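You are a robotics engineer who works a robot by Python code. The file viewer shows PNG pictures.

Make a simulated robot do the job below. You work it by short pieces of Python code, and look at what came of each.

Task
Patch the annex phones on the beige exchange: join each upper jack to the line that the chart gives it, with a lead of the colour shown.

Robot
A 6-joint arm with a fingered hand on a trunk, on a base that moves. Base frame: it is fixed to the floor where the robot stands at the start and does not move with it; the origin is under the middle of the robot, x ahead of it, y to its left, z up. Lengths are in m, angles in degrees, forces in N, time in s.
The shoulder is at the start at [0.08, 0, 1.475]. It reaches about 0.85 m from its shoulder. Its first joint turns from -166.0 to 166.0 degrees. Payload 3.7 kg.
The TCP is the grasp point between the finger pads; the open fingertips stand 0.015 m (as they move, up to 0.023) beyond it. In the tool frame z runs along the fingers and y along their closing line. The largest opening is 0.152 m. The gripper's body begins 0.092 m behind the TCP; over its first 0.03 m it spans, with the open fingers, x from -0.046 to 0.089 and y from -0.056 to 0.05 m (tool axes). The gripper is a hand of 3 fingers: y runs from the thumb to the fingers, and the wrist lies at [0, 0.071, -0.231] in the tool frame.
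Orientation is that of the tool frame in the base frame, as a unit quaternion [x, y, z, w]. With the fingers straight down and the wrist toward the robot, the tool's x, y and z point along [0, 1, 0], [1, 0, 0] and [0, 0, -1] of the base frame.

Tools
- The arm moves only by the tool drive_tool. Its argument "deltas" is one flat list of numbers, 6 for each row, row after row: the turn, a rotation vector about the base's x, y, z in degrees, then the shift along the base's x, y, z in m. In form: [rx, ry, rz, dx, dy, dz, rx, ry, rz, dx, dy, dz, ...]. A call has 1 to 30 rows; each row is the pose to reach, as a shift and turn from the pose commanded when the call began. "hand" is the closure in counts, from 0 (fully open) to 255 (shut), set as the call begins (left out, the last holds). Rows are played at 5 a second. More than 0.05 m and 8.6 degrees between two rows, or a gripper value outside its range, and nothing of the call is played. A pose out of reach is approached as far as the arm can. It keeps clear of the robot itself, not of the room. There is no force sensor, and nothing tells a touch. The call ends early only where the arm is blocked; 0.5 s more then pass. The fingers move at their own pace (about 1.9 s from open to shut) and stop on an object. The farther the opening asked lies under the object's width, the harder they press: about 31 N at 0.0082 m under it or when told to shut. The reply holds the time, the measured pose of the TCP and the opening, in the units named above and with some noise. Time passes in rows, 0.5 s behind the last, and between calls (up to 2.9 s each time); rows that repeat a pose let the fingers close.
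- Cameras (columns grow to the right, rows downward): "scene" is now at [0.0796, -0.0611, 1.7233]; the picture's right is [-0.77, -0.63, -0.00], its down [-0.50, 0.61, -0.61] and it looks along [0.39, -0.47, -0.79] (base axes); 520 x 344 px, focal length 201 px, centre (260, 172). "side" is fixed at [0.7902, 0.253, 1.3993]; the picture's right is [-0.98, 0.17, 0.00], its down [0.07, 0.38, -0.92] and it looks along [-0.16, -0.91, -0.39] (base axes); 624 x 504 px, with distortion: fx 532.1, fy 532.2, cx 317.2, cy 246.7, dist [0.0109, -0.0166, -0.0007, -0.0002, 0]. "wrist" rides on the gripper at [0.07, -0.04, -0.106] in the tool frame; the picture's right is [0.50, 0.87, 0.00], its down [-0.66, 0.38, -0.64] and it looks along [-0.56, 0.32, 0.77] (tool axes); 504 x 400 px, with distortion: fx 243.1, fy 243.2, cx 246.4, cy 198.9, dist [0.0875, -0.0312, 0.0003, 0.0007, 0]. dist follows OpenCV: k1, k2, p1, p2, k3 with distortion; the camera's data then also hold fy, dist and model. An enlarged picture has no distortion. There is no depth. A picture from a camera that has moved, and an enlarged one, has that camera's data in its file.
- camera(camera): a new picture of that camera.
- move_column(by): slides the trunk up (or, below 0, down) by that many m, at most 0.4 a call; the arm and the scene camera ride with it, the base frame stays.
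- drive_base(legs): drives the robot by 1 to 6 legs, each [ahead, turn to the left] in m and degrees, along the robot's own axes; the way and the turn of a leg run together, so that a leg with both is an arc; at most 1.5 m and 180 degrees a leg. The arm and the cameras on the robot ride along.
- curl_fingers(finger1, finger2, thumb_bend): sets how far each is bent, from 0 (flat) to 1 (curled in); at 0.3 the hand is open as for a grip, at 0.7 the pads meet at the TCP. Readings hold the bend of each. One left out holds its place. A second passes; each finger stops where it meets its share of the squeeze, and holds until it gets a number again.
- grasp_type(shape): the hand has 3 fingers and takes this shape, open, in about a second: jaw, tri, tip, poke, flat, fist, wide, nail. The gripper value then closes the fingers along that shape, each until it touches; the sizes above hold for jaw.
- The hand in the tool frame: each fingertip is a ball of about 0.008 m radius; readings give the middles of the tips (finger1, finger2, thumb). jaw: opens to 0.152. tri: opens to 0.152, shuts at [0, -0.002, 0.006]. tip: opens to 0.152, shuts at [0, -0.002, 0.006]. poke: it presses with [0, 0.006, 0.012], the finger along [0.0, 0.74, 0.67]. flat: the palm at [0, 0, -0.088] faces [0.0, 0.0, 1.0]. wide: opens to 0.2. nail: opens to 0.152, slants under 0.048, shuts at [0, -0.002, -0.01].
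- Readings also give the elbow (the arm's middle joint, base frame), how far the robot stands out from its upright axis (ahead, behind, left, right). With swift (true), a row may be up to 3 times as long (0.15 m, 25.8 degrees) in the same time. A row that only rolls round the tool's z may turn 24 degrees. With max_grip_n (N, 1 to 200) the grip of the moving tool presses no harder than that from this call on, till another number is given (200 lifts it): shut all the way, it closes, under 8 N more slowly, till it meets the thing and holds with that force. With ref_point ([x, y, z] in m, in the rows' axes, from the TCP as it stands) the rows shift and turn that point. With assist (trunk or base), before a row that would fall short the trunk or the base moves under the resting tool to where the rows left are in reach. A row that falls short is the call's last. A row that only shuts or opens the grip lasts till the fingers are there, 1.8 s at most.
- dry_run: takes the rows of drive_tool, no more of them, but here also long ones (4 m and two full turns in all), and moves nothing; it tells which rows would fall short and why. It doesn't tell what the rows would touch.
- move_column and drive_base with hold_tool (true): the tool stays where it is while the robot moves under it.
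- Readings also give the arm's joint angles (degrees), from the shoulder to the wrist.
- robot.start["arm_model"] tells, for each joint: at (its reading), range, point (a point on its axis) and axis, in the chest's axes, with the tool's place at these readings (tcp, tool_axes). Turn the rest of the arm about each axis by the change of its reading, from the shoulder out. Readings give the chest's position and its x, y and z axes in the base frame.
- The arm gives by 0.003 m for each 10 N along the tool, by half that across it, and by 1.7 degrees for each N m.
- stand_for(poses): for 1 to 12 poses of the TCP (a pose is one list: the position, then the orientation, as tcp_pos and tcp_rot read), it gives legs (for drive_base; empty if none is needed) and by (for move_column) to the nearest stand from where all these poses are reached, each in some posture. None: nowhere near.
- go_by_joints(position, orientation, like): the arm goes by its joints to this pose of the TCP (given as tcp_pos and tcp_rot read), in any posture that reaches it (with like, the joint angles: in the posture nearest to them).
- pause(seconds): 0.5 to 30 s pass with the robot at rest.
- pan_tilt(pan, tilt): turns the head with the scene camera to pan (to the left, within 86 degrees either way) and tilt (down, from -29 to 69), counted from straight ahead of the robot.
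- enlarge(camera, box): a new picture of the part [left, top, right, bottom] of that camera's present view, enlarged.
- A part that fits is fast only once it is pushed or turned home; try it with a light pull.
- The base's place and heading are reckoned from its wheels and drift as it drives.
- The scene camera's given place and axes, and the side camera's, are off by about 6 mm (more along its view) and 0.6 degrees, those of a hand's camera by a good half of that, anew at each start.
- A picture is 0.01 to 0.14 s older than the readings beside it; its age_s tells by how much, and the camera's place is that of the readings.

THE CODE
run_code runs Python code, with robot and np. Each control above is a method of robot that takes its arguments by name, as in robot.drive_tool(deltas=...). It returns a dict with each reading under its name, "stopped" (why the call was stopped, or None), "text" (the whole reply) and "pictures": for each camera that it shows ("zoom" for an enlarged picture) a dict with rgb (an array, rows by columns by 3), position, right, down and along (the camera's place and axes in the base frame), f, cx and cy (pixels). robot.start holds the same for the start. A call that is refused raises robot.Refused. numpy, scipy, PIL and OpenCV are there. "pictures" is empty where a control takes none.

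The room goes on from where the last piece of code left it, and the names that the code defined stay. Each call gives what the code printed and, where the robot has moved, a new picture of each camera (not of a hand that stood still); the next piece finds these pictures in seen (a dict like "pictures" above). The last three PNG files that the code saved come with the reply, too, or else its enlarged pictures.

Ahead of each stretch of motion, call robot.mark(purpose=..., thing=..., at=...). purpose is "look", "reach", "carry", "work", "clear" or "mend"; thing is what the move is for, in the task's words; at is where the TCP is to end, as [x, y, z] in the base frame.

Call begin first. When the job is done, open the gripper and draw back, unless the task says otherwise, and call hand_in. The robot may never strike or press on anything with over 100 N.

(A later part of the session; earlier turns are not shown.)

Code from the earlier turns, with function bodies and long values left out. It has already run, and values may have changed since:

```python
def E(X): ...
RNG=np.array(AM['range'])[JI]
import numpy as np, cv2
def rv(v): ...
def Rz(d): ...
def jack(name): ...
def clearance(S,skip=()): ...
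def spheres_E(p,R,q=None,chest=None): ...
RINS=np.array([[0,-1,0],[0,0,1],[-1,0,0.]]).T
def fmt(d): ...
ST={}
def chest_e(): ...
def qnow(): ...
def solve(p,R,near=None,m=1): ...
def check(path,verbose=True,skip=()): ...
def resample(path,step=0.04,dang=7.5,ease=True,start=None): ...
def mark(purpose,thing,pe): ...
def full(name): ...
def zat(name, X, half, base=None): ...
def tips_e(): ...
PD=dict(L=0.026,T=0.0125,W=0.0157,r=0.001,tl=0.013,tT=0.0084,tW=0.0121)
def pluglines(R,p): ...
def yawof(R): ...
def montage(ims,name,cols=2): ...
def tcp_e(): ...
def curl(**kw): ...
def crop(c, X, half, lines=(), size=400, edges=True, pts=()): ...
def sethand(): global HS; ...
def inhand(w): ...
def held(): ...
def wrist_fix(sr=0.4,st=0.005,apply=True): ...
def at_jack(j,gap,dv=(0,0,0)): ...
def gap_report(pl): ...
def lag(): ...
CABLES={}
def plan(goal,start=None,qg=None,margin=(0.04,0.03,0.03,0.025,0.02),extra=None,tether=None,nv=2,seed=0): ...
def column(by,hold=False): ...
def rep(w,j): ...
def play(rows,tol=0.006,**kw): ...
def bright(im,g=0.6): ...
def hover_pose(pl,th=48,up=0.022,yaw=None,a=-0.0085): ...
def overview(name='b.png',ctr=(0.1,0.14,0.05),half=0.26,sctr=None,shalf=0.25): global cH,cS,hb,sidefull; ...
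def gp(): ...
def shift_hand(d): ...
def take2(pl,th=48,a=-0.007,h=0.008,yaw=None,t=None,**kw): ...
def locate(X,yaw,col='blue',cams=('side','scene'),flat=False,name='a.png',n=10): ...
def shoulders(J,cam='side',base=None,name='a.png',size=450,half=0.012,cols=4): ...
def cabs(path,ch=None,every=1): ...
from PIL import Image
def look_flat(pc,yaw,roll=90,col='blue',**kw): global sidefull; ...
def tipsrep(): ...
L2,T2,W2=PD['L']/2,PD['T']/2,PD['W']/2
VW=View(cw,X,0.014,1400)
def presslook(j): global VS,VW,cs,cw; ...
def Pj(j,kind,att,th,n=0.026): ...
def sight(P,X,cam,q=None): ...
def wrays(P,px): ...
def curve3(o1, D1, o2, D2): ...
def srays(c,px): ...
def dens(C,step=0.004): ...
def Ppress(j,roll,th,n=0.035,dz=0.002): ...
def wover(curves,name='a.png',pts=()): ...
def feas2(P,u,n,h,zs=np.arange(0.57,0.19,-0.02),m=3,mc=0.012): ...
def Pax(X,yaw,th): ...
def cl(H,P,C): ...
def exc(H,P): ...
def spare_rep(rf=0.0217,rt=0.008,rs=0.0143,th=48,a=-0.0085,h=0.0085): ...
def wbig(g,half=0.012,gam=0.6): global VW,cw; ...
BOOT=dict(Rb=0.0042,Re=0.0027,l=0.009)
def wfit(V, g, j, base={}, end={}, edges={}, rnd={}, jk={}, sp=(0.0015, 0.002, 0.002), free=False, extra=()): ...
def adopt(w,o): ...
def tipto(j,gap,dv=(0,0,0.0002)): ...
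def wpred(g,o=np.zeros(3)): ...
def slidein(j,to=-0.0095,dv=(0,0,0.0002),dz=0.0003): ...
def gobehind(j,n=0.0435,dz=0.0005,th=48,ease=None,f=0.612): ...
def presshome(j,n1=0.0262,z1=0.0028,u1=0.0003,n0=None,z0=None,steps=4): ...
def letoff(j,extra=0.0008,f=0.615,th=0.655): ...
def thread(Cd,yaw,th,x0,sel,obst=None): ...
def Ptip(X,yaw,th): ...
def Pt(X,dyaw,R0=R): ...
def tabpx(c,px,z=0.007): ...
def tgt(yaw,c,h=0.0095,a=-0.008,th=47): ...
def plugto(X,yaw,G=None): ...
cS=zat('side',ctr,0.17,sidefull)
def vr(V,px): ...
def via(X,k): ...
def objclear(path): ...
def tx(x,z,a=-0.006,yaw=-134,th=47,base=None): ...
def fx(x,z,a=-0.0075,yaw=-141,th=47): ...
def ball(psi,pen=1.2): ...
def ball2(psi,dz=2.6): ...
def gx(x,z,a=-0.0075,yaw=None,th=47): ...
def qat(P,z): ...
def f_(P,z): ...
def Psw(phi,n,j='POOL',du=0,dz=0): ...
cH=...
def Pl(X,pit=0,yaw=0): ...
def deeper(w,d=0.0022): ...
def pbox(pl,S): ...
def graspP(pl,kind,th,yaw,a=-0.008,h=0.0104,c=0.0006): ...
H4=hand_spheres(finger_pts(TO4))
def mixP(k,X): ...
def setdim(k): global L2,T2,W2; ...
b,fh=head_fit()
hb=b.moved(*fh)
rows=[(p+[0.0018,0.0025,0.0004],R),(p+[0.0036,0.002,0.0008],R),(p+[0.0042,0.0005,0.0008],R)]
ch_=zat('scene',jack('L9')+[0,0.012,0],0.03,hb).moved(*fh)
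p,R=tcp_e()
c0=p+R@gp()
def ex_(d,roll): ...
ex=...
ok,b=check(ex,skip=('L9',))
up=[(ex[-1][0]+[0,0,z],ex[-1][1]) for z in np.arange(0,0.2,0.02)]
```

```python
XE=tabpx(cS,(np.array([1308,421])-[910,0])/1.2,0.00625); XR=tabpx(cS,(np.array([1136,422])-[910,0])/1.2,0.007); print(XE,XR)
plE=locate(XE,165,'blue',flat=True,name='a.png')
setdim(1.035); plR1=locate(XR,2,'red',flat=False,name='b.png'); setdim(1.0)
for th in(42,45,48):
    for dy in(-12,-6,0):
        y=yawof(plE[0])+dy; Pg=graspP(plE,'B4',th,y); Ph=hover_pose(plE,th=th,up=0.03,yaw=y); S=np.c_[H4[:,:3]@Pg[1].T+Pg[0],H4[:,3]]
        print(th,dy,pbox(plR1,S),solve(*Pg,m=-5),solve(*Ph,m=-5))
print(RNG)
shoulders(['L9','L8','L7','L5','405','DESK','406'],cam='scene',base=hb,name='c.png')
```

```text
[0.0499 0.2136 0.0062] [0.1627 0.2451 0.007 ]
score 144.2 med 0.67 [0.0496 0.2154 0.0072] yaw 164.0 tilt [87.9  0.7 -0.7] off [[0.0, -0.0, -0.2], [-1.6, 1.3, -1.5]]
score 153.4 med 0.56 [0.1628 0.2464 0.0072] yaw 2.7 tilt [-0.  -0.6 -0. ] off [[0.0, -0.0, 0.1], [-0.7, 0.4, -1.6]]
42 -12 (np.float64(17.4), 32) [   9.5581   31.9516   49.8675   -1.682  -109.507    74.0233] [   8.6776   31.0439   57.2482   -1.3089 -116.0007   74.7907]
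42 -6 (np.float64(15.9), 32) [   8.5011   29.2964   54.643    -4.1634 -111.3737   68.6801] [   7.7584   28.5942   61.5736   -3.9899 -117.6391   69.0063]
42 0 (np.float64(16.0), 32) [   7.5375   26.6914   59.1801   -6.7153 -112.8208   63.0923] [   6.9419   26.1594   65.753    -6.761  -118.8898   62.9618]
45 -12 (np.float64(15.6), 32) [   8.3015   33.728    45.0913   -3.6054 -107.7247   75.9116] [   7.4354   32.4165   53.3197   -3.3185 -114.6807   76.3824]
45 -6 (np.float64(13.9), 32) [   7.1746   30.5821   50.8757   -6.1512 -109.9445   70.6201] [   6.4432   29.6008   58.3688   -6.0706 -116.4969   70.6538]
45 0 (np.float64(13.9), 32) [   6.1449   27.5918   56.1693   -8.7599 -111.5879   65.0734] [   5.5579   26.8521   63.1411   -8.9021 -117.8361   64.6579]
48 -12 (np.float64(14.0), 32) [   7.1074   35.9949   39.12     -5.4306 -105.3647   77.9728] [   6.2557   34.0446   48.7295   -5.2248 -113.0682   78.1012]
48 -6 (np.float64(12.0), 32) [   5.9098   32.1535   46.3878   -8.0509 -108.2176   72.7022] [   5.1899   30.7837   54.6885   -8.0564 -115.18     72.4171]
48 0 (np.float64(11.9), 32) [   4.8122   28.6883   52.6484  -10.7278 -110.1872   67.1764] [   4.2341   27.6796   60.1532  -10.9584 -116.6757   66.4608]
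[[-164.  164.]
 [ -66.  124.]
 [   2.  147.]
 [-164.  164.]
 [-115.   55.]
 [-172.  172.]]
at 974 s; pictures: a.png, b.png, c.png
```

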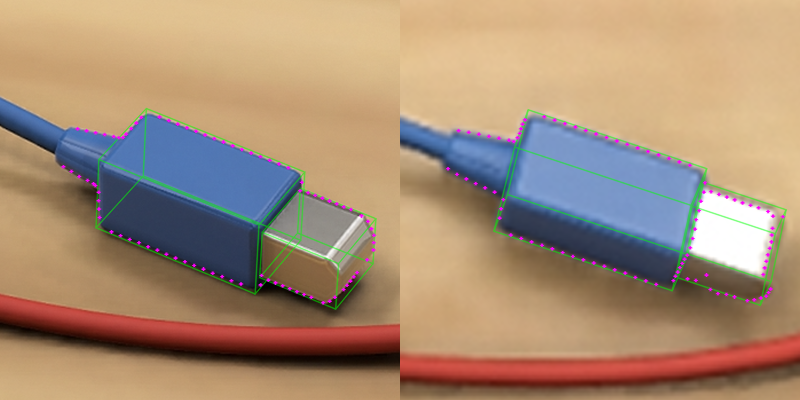

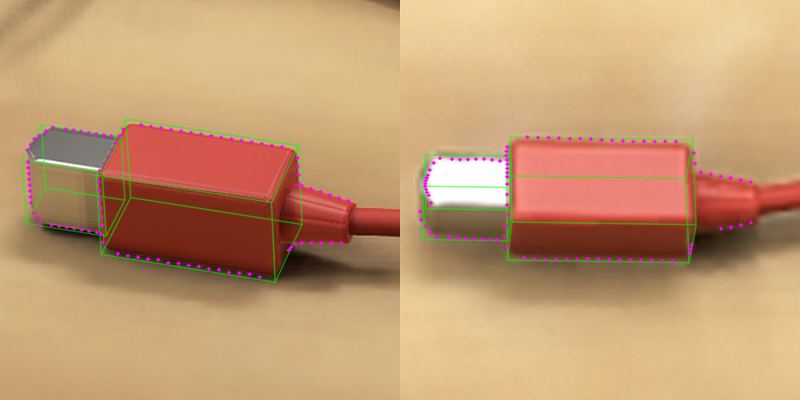

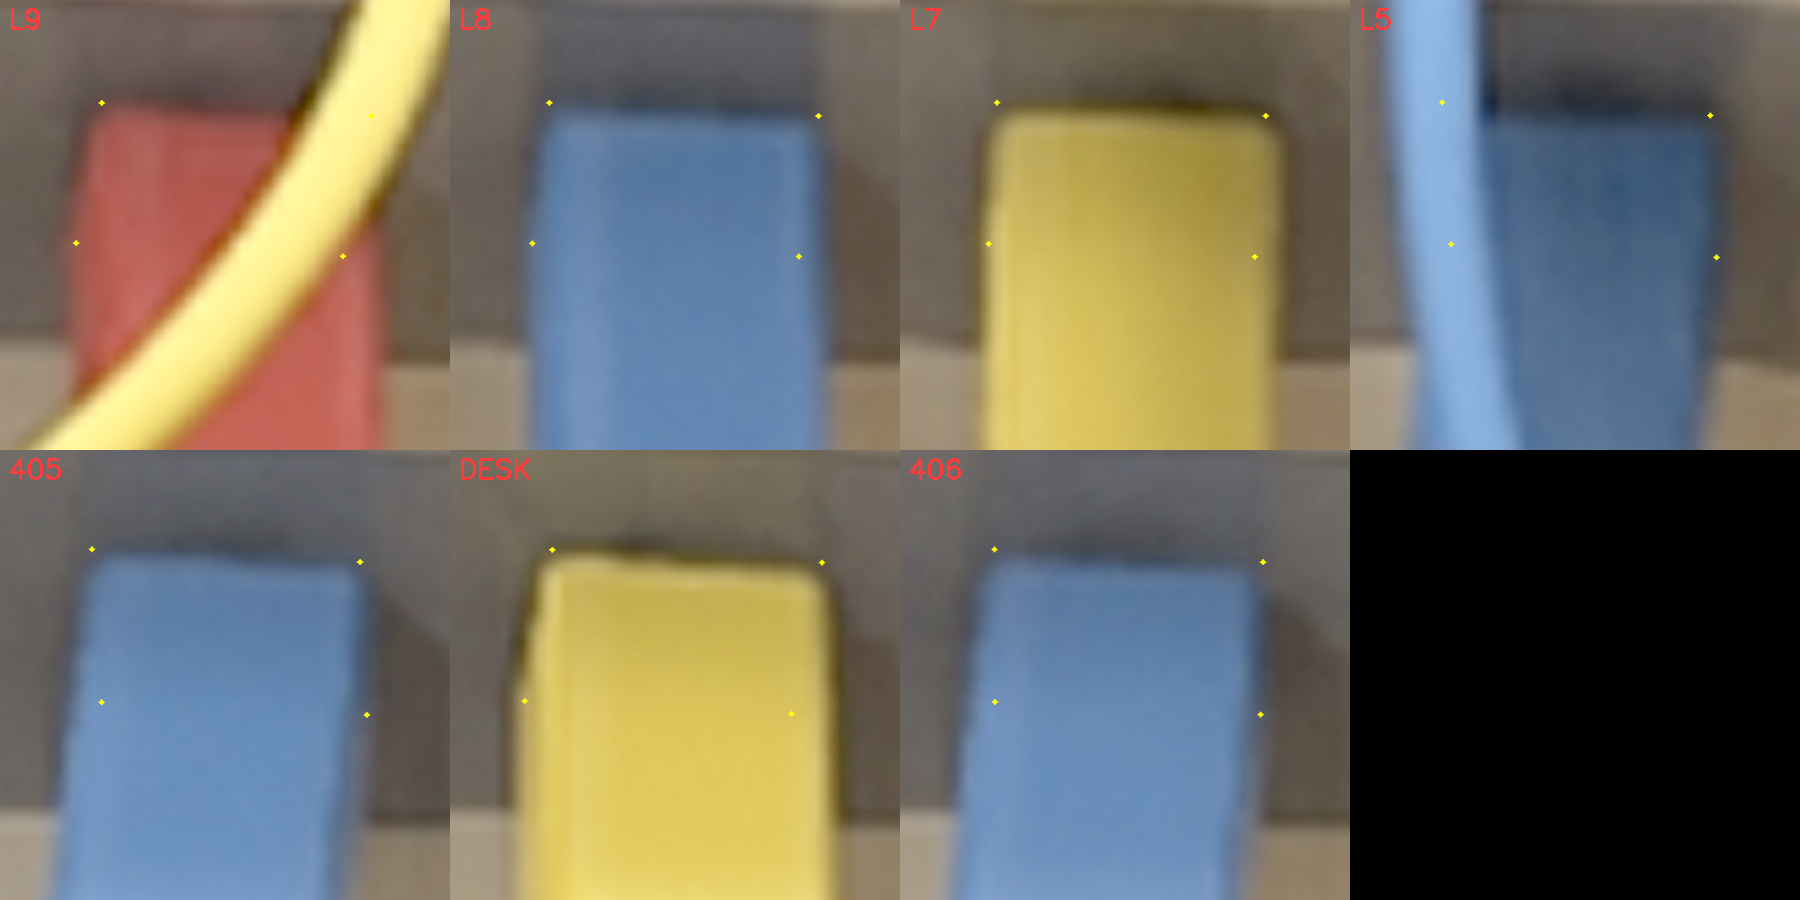

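```python
def cord(ps,ph):
    o1,D1=zip(*[cS.ray(*((np.array(q,float)-[910,0])/1.2)) for q in ps]); o2,D2=zip(*[cH.ray(*(np.array(q,float)/1.75)) for q in ph])
    return curve3(np.ravel(o1[0]),np.array([np.ravel(d) for d in D1]),np.ravel(o2[0]),np.array([np.ravel(d) for d in D2]))
def tri(a,b):
    o1,d1=cS.ray(*((np.array(a,float)-[910,0])/1.2)); o2,d2=cH.ray(*(np.array(b,float)/1.75)); o1,d1,o2,d2=map(np.ravel,(o1,d1,o2,d2))
    t=np.linalg.lstsq(np.c_[d1,-d2],o2-o1,rcond=None)[0]; A,B=o1+d1*t[0],o2+d2*t[1]; return np.r_[(A+B)/2,np.linalg.norm(A-B)]
print(cord([(1088,130),(1098,190),(1104,240),(1100,275)],[(205,60),(205,100),(215,140),(250,195),(262,245),(250,285)]).round(3))
print(tri((1075,288),(230,295)).round(3),tri((1041,268),(204,262)).round(3))
print(cord([(1080,238),(1150,237),(1220,238)],[(212,235),(250,207),(310,190),(365,172),(385,130)]).round(3))
print('Y',tri((1069,232),(217,212)).round(3),tri((1140,281),(275,265)).round(3))
print('E',tri((1057,355),(230,335)).round(3),tri((1092,372),(256,362)).round(3),tri((1113,340),(277,320)).round(3),tri((1160,366),(330,327)).round(3),tri((1108,290),(266,280)).round(3))
Pg=graspP(plE,'B4',48,158); S=spheres_E(*Pg,solve(*Pg),chest_e()); print(S[[28,29,33,34,40,41,42,43,44,45,60,61,62]].round(3))
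```

```text
[[0.266 0.07  0.135 0.   ]
 [0.262 0.07  0.081 0.   ]
 [0.225 0.144 0.082 0.   ]
 [0.223 0.158 0.06  0.   ]]
[0.237 0.184 0.06  0.01 ] [0.262 0.169 0.068 0.005]
[[0.245 0.142 0.079 0.   ]
 [0.202 0.109 0.068 0.   ]
 [0.153 0.083 0.059 0.   ]]
Y [0.255 0.135 0.081 0.004] [0.204 0.15  0.049 0.018]
E [0.243 0.196 0.012 0.004] [0.217 0.207 0.007 0.011] [0.206 0.184 0.022 0.004] [0.17  0.18  0.004 0.001] [0.215 0.169 0.054 0.005]
[[0.147 0.22  0.059 0.012]
 [0.141 0.224 0.05  0.012]
 [0.123 0.238 0.021 0.01 ]
 [0.112 0.237 0.017 0.01 ]
 [0.157 0.215 0.072 0.016]
 [0.166 0.207 0.089 0.02 ]
 [0.144 0.195 0.099 0.03 ]
 [0.162 0.181 0.13  0.038]
 [0.168 0.159 0.168 0.04 ]
 [0.18  0.159 0.036 0.018]
 [0.176 0.134 0.212 0.048]
 [0.176 0.134 0.212 0.045]
 [0.168 0.169 0.152 0.045]]
at 974 s; pictures: none, as the robot has not moved
```

```python
def dense(P,n=6): P=np.array(P,float); return np.concatenate([np.linspace(a,b,n,endpoint=False) for a,b in zip(P[:-1],P[1:])]+[P[-1:]])
CABLES['G']=dense([(0.271,0.04,0.152),(0.266,0.07,0.135),(0.24,0.12,0.10),(0.225,0.144,0.082),(0.223,0.165,0.06),(0.24,0.182,0.055),(0.262,0.169,0.068),(0.245,0.142,0.079),(0.202,0.109,0.068),(0.153,0.083,0.059),(0.133,0.04,0.0625)])
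CABLES['Y']=dense([(0.0876,0.04,0.152),(0.10,0.07,0.145),(0.15,0.10,0.13),(0.22,0.12,0.11),(0.255,0.135,0.081),(0.24,0.14,0.05),(0.204,0.14,0.04),(0.18,0.09,0.05),(0.179,0.04,0.0625)])
ST['what']='blue lead from L5'
plE=(plE[0],np.array([0.0497,0.2142,0.00625]))
Ph=hover_pose(plE,th=48,up=0.024,yaw=157); print(solve(*Ph,m=-3))
pp=plan(Ph); ok,b=check(pp); print(np.array([np.r_[x[0],x[1][:,2]] for x in pp[::6]]).round(3))
```

```text
[   5.3428   32.0505   50.8527   -7.4461 -112.7481   73.7082]
plan len 0.34 clear(table,exch,chart,plugs,cables) [ 16.  45. 329.  43.  10.] mid [ 51.  45. 365.  43.  16.] tcp lo [0.01 0.07 0.04] hi [0.07 0.22 0.29]
ok qmin [   5.   24.   51.  -11. -115.  -46.] qmax [  45.   39.   90.   52. -109.   74.] end [   5.   32.   51.   -7. -113.   74.] jump 2.1 {'table': 15, 'exch': 45, 'chart': 329, 'plugs': 43}
[[ 0.036  0.074  0.29   0.641 -0.756 -0.132]
 [ 0.031  0.069  0.261  0.527 -0.821 -0.22 ]
 [ 0.027  0.068  0.231  0.401 -0.857 -0.325]
 [ 0.024  0.07   0.199  0.259 -0.855 -0.45 ]
 [ 0.022  0.077  0.167  0.095 -0.809 -0.581]
 [ 0.018  0.088  0.141 -0.092 -0.719 -0.689]
 [ 0.014  0.104  0.122 -0.284 -0.596 -0.751]
 [ 0.013  0.121  0.11  -0.455 -0.454 -0.766]
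 [ 0.017  0.138  0.098 -0.585 -0.304 -0.752]
 [ 0.027  0.156  0.083 -0.665 -0.15  -0.731]
 [ 0.042  0.178  0.063 -0.702  0.011 -0.712]
 [ 0.06   0.207  0.044 -0.707  0.182 -0.684]]
at 974 s; pictures: none, as the robot has not moved
```

```python
mark('reach','blue lead from L5: free plug',Ph[0])
play(resample(pp,0.04,7.5)); lag(); print(qnow(),chest_e()[1])
curl(finger1=0.595,finger2=0.668,thumb_bend=0.70); sethand(); tipsrep()
pl,off=look_flat(plE[1],yawof(plE[0]),col='blue')
```

```text
lag mm [ 1.3 -0.2 -2.1] rot [-0.1  0.   0.1] tips [[0.0241, 0.0142, 0.0063], [-0.0134, 0.0085, 0.0063], [-0.0009, -0.0162, 0.0058]]
[   5.2   32.6   49.6   -7.4 -111.8   74. ] [0.1935 0.674  0.5688]
[0.59, 0.66, 0.7] [[24.8, 14.2, 5.7], [-13.4, 8.5, 6.3], [0.1, -8.4, 5.9]] apart 33.5
score 94.2 [0.0494 0.2162 0.008 ] yaw 163.5 tilt [88.9  0.1 -0.1] off [[0.0, -0.1, -0.0], [-1.5, 0.3, 0.9]]
tips (a,t,z) [[-12.9, 20.9, 30.7], [1.0, -11.4, 46.7], [-13.8, -12.6, 31.0]]
at 979 s; pictures: scene, wrist, side, a.png
```

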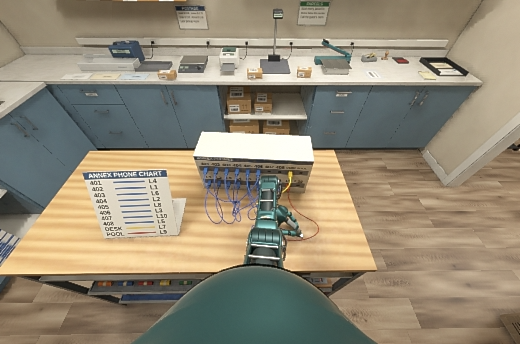

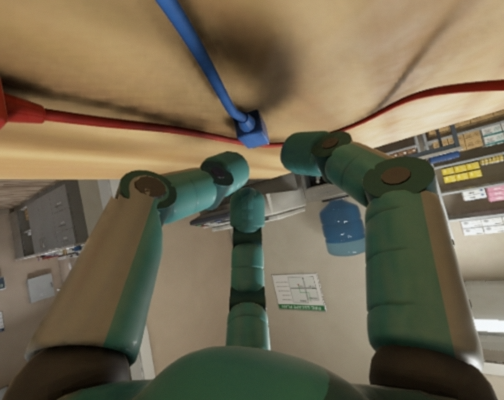

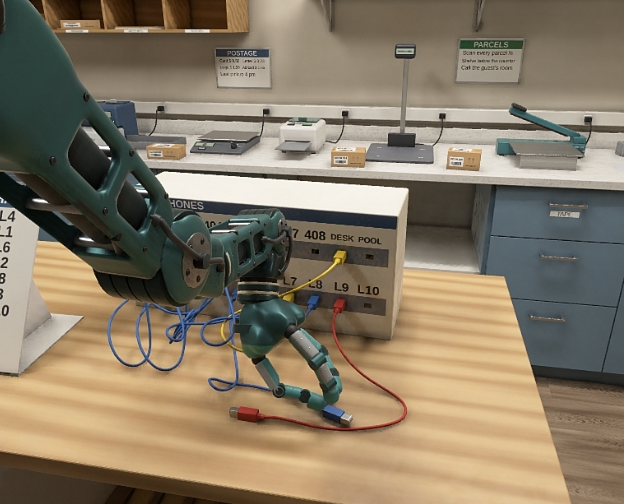

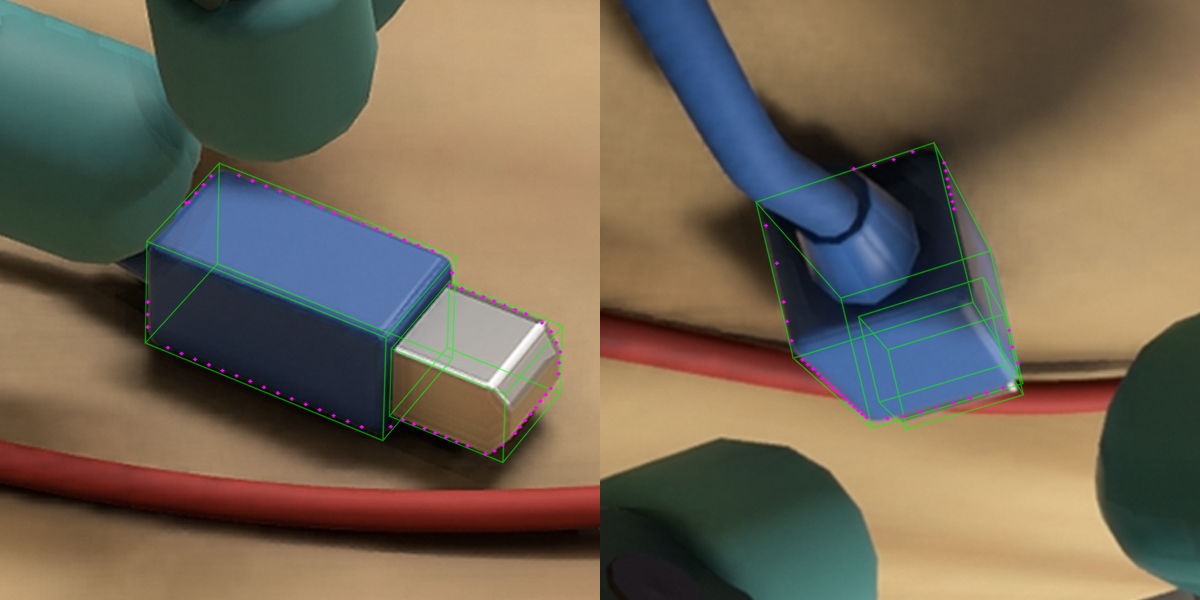

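```python
shift_hand(off)
mark('reach','blue lead from L5: free plug',pl[1])
take2(pl,th=48,a=-0.008,h=0.0094,yaw=158.0); gap_report(held()); print(qnow())
g=held(); cw=zat('wrist',g[1],0.02); cs=zat('side',g[1],0.03)
montage([bright(crop(cw,g[1],0.016,pluglines(*g),size=800,edges=False),0.6),bright(crop(cs,g[1],0.028,pluglines(*g),size=800,edges=False),0.6)],'a.png')
```

```text
ok qmin [   5.   31.   45.   -8. -113.   73.] qmax [   6.   32.   52.   -8. -107.   73.] end [   6.   32.   45.   -8. -107.   73.] jump 2.7 {'table': 3, 'exch': 86, 'chart': 332, 'plugs': 71}
lag mm [-0.4 -1.2  0.5] rot [-0.1 -0.1 -0.2] tips [[0.0248, 0.0142, 0.0057], [-0.0134, 0.0085, 0.0063], [0.0001, -0.0084, 0.0059]]
balls (a,t,height) mm  left [-7.9 18.4  9.1] right [ -8.2 -15.1   9.3] tucked [  6.5 -13.7  25.1]
bend [0.63, 0.66, 0.7] [[0.0181, 0.0099, 0.0073], [-0.0134, 0.0085, 0.0063], [0.0001, -0.0095, 0.0057]] tips apart 26.5
balls (a,t,height) mm  left [-5.9 13.2  9.1] right [ -8.9 -13.2   8.8] tucked [  6.5 -11.   25.1]
[   5.8   32.5   45.4   -7.8 -107.4   73. ]
at 982 s; pictures: scene, wrist, side, a.png
```

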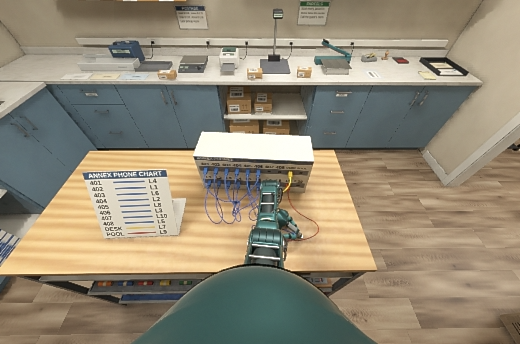

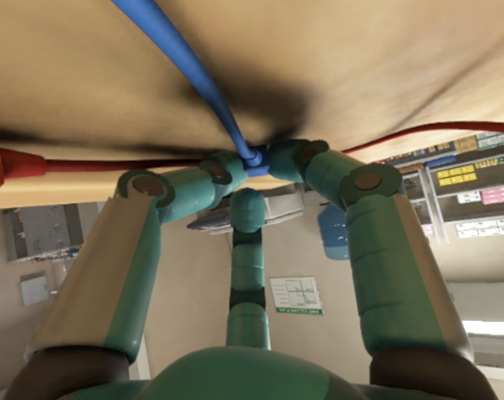

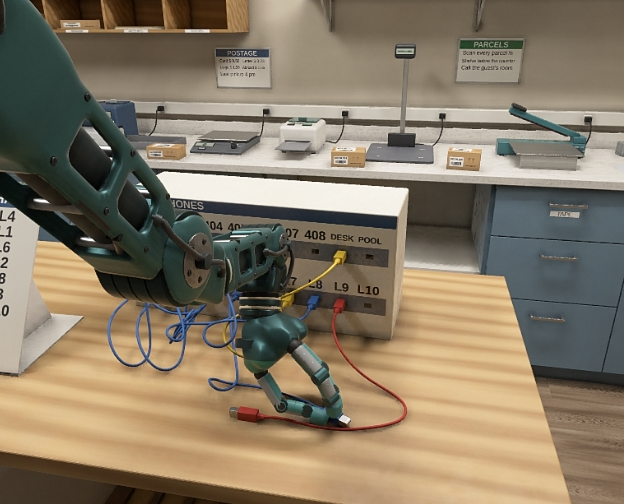

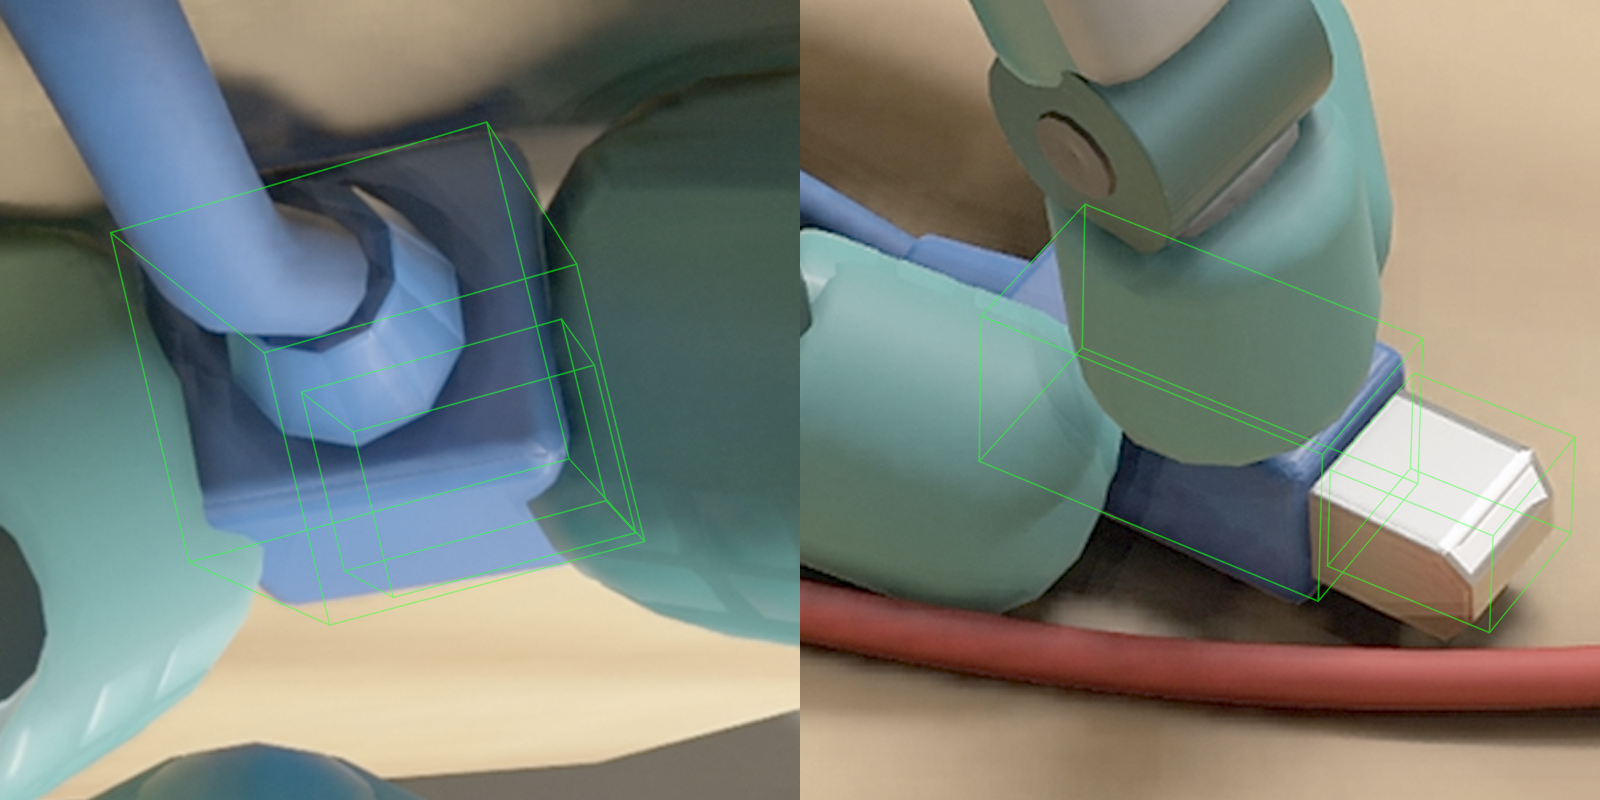

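```python
g=held(); mid=tips_e()[[0,2]].mean(0); Rr=Rz(-4.5); inhand((Rr@g[0],mid+Rr@(g[1]-mid))); ST['RI']=RINS
p,R=tcp_e(); P1=(p+[0,0,0.012],R)
Pn=at_jack('408',0.05,dv=(-0.004,0,0.014)); Pe=at_jack('408',0.009)
print(solve(*Pn),solve(*Pe))
ext=np.array([np.r_[ST['G'][1]+ST['G'][0][:,0]*a,0.009] for a in(-0.015,0,0.02)])
pp=plan(Pn,start=P1,extra=ext,margin=(0.04,0.03,0.03,0.025,0.025))
path=[P1]+pp+[(0.5*(Pn[0]+Pe[0])-[0,0,0.002],Pe[1]),Pe]
ok,b=check(path); print(cabs(path,every=3))
print(np.array([np.r_[x[0]+x[1]@ST['G'][1],yawof(x[1]@ST['G'][0]),np.degrees(np.arcsin((x[1]@ST['G'][0])[2,0]))] for x in path[::6]]).round(3))
```

```text
[   8.7028   17.1012  106.1801  -22.9262 -101.9504  -49.4537] [  7.6011  22.478   94.2479 -22.9264 -96.2833 -45.9782]
plan len 0.26 clear(table,exch,chart,plugs,cables) [ 11.  47. 333.  25.  14.] mid [ 47.  54. 334.  26.  24.] tcp lo [0.04 0.08 0.03] hi [0.12 0.22 0.19]
ok qmin [   5.   14.   50.  -23. -114.  -49.] qmax [  9.  31. 110.  -8. -96.  73.] end [  8.  22.  94. -23. -96. -46.] jump 6.1 {'table': 15, 'exch': 20, 'chart': 333, 'plugs': 16}
{'D': 76, 'F': 58, 'B': 113, 'F2': 114, 'C': 122, 'G': 27, 'Y': 14}
[[   0.05     0.219    0.02   159.021   -0.142]
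 [   0.04     0.193    0.037  166.857   -0.618]
 [   0.034    0.17     0.057  174.559   -0.586]
 [   0.031    0.15     0.077 -177.528   -0.464]
 [   0.034    0.133    0.097 -169.004   -0.201]
 [   0.042    0.119    0.117 -159.639    0.543]
 [   0.054    0.107    0.138 -149.483    2.023]
 [   0.069    0.097    0.156 -138.761    4.038]
 [   0.086    0.09     0.17  -127.714    5.863]
 [   0.102    0.084    0.177 -116.568    6.537]
 [   0.116    0.079    0.176 -105.6      5.348]
 [   0.126    0.077    0.17   -95.07     2.183]]
at 982 s; pictures: none, as the robot has not moved
```

```python
mark('carry','blue lead to jack 408',Pe[0])
play([P1]+resample(path,0.03,7.0)[0:]) if False else play(resample(path,0.03,7.0)); lag(); tipsrep()
wrist_fix(); g=held(); rep(g,'408'); wbig(g)
views=zat('side',jack('408')+[0.03,0.1,-0.06],0.18); Image.fromarray(bright(views.rgb,0.8)).resize((1248,1008),Image.LANCZOS).save('b.png')
```

```text
lag mm [-0.5 -2.1  0.6] rot [ 0.2  0.1 -0.1] tips [[0.0181, 0.0099, 0.0073], [-0.0134, 0.0085, 0.0063], [0.0001, -0.0095, 0.0057]]
[0.63, 0.66, 0.7] [[18.1, 9.9, 7.3], [-13.4, 8.5, 6.3], [0.1, -9.5, 5.7]] apart 26.5
face: n 12 inl 12 med 0.24 rot [ 0.01  0.07 -0.21] shift mm [ 0.74 -1.33 -3.02]
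   tip-jack [ 0.12  7.71 -3.03] angles [-0.1 -0.2 -0. ]
at 986 s; pictures: scene, wrist, side, a.png, b.png
```

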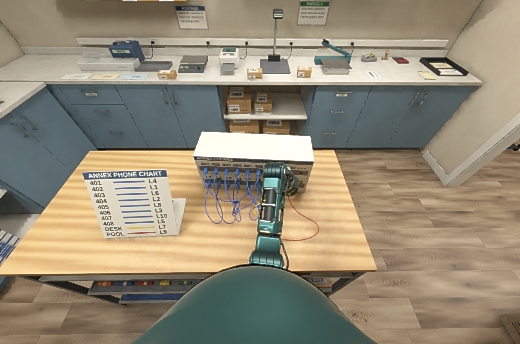

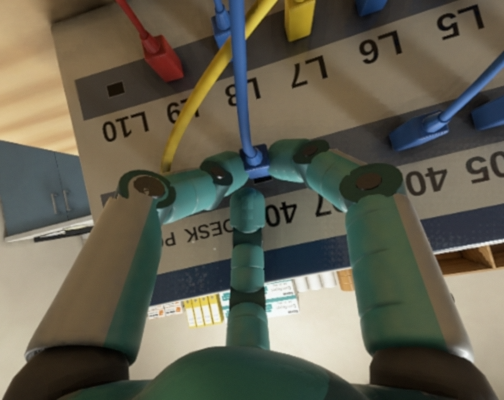

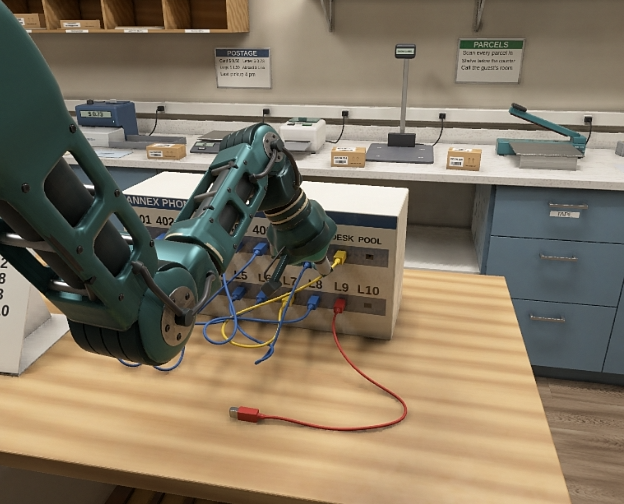

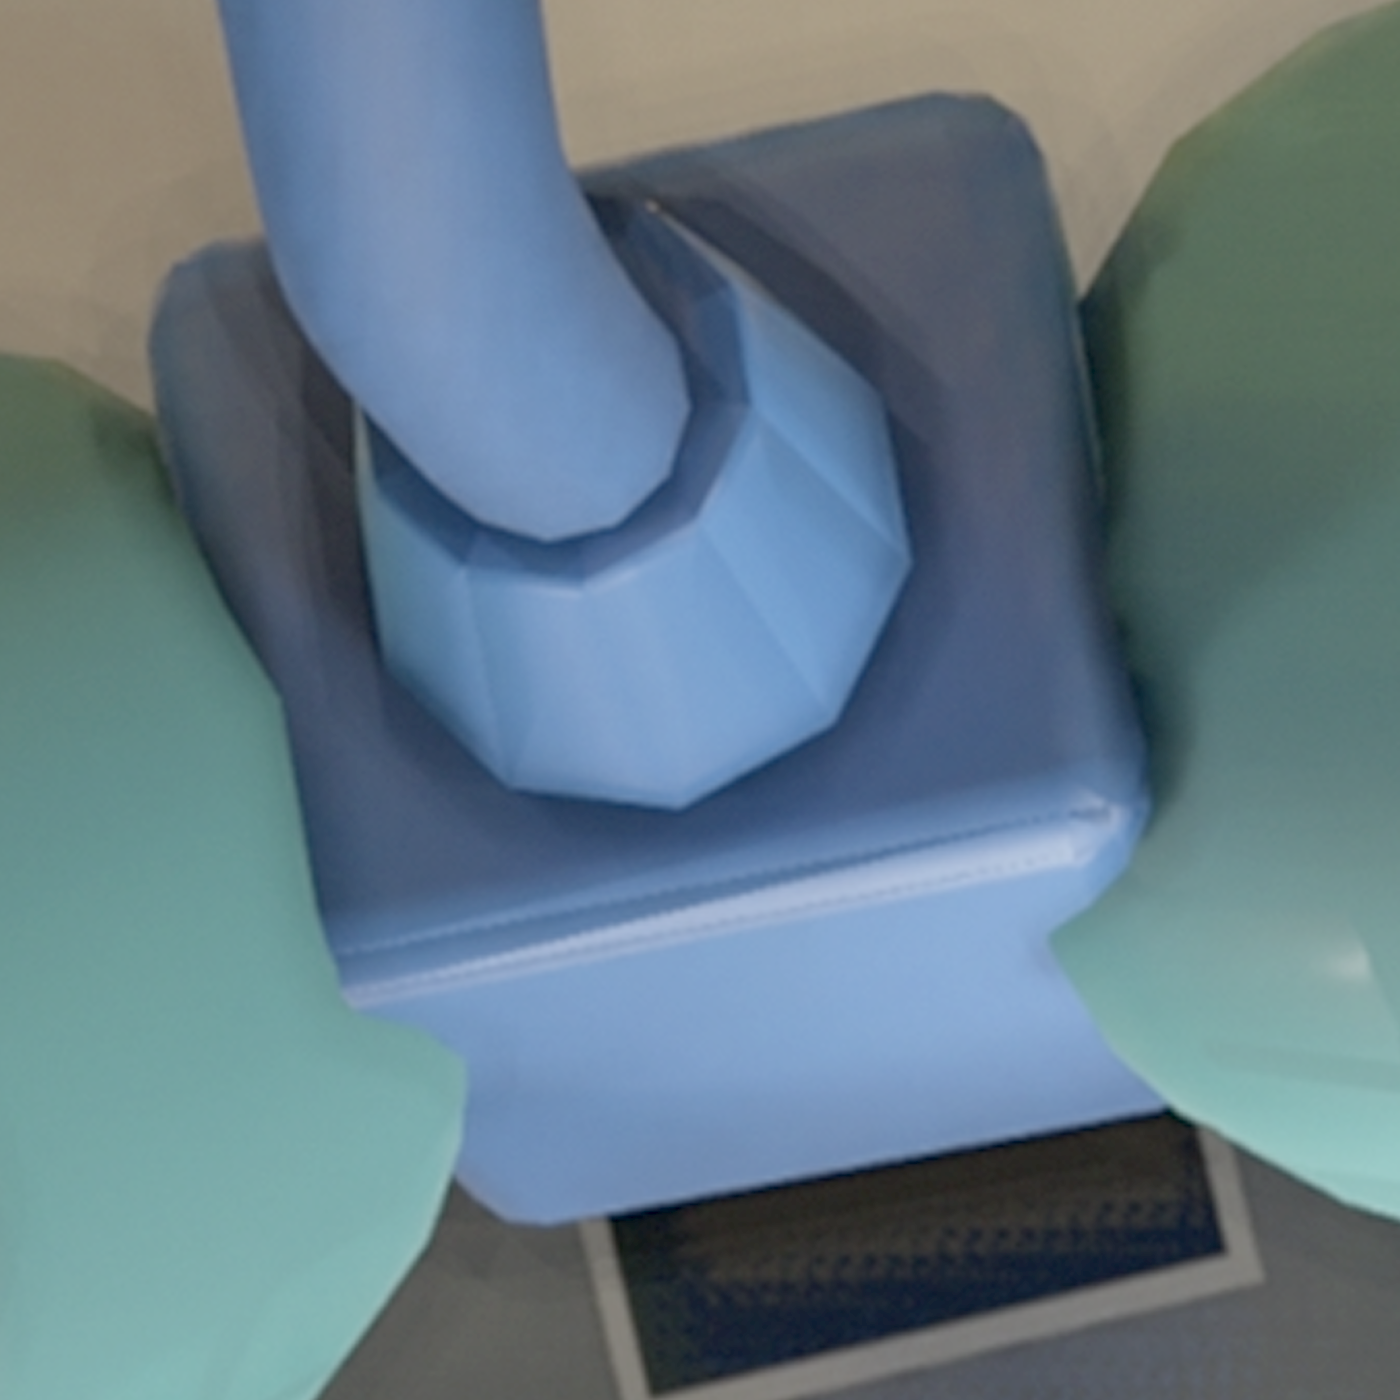

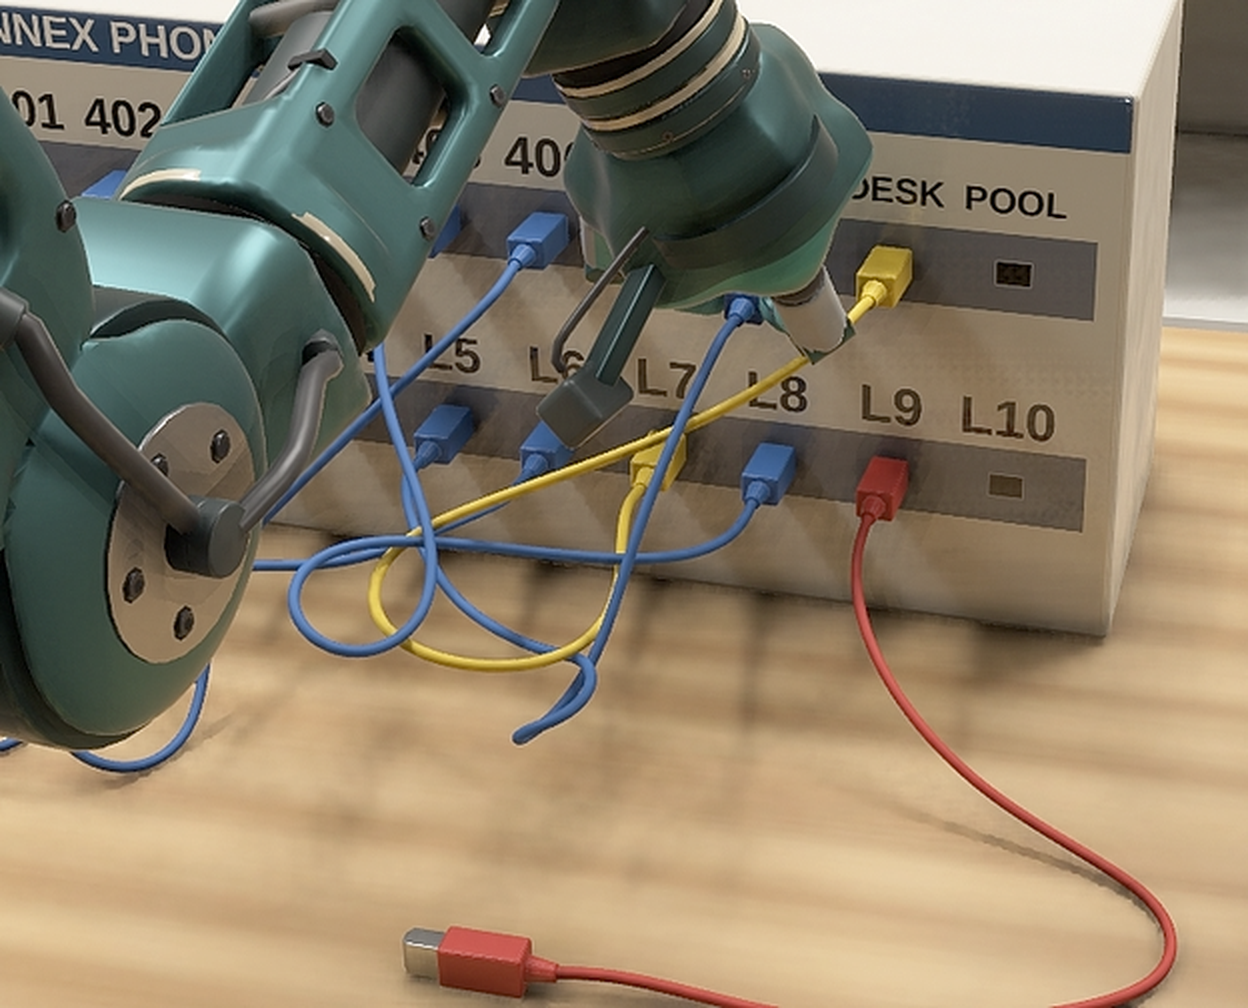

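```python
PX=dict(base={0:(680,810),1:(510,788),2:(383,668),-1:(832,722),-2:(912,558),-3:(880,395)},
 end={0:(582,592),1:(465,568),2:(375,485),-1:(697,530),-2:(752,412),-3:(735,290)},
 edges={'--0':[(600,172),(900,100)],'++0':[(570,1222),(1150,1112)],'-0-':[(1048,180),(1078,300)],'-0+':[(152,365),(160,415)]})
w,o=wfit(VW,g,'408',jk={(1,1,1):(1265,1280),(1,1,0):(1228,1252),(-1,1,0):(652,1397)},**PX)
Xs=w[1]; cs=zat('side',Xs,0.03)
def bootlines(R,p):
    out=[]
    for r_,a in((BOOT['Rb'],-L2),(BOOT['Re'],-L2-BOOT['l'])):
        P=[p+R@[a,r_*np.cos(k*np.pi/5),r_*np.sin(k*np.pi/5)] for k in range(11)]; out+=[(P[k],P[k+1]) for k in range(10)]
    return out
Image.fromarray(bright(crop(cs,Xs,0.022,list(pluglines(*w))+bootlines(*w),size=900,edges=False),0.5)).save('a.png')
```

```text
res [0.3, 0.1, 0.3, 0.3, 1.5, 1.0, 0.6, 1.1, 0.1, 2.8, 0.8, 1.5, 0.8, -1.2, -0.6, 0.7, -0.2, 0.4, -0.0, -1.0, 0.2, -0.0, -0.5, -0.1, -3.8, -0.7, -0.4, 0.5, -0.4, -3.1, 0.9, 0.9, 0.1, -0.6, -0.4, 0.4, 0.4, 0.1]
cam off [ 0.1  -0.18 -0.01] boot [4.35 2.91 9.81] sd [0.2 0.2 0.1 0.5 0.1 0.1]
   tip-jack [ 0.89  9.64 -2.07] angles [3.9 0.3 1.8]
   pinch in plug [[-4.7, 2.2, -13.0], [-5.8, 3.3, 13.5]]
at 986 s; pictures: a.png
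```

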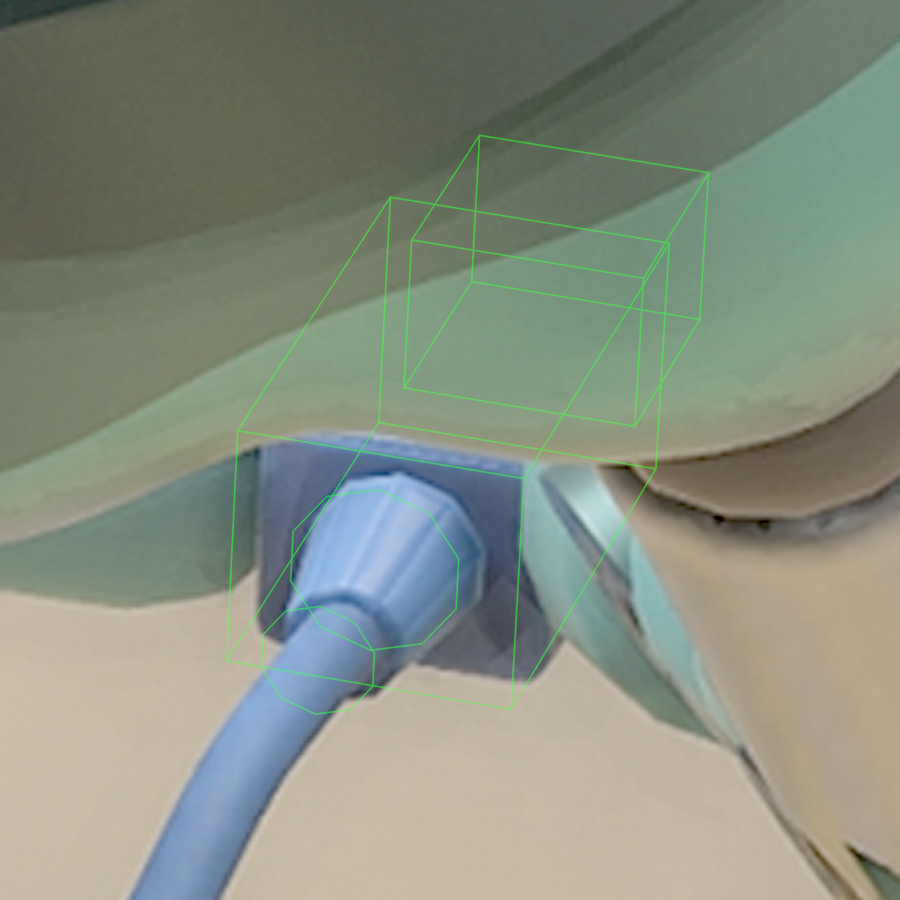

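```python
w2=deeper(w,0.0022); rep(w2,'408')
im1=bright(crop(cs,Xs,0.022,list(pluglines(*w2))+bootlines(*w2),size=900,edges=False),0.5)
adopt(w2,o)
P=at_jack('408',0.0025,dv=(0,0,0.0002)); p,R=tcp_e()
rows=[(p+(P[0]-p)*[0.7,0.4,0.7],P[1]),P]; assert check(rows)[0]
play(rows); lag()
wrist_fix(sr=0.25,st=0.003); g=held(); rep(g,'408'); wbig(g)
Xs=g[1]; cs=zat('side',Xs,0.03)
montage([im1,bright(crop(cs,Xs,0.022,list(pluglines(*g))+bootlines(*g),size=900,edges=False),0.5)],'b.png')
```

```text
tip-jack [ 0.77  7.48 -2.47] angles [3.9 0.3 1.8]
ok qmin [  5.  24.  91. -28. -97. -46.] qmax [  5.  25.  92. -28. -97. -46.] end [  5.  25.  91. -28. -97. -46.] jump 4.6 {'table': 146, 'exch': 13, 'chart': 350, 'plugs': 12}
lag mm [-0.6  2.1  2.3] rot [0.1 0.  0.4] tips [[0.0181, 0.0099, 0.0073], [-0.0134, 0.0085, 0.0063], [0.0001, -0.0095, 0.0057]]
face: n 11 inl 11 med 0.13 rot [-0.08 -0.03  0.33] shift mm [-0.01  0.98 -0.25]
   tip-jack [0.96 3.38 0.17] angles [0.  0.3 0.1]
at 987 s; pictures: scene, wrist, side, a.png, b.png
```

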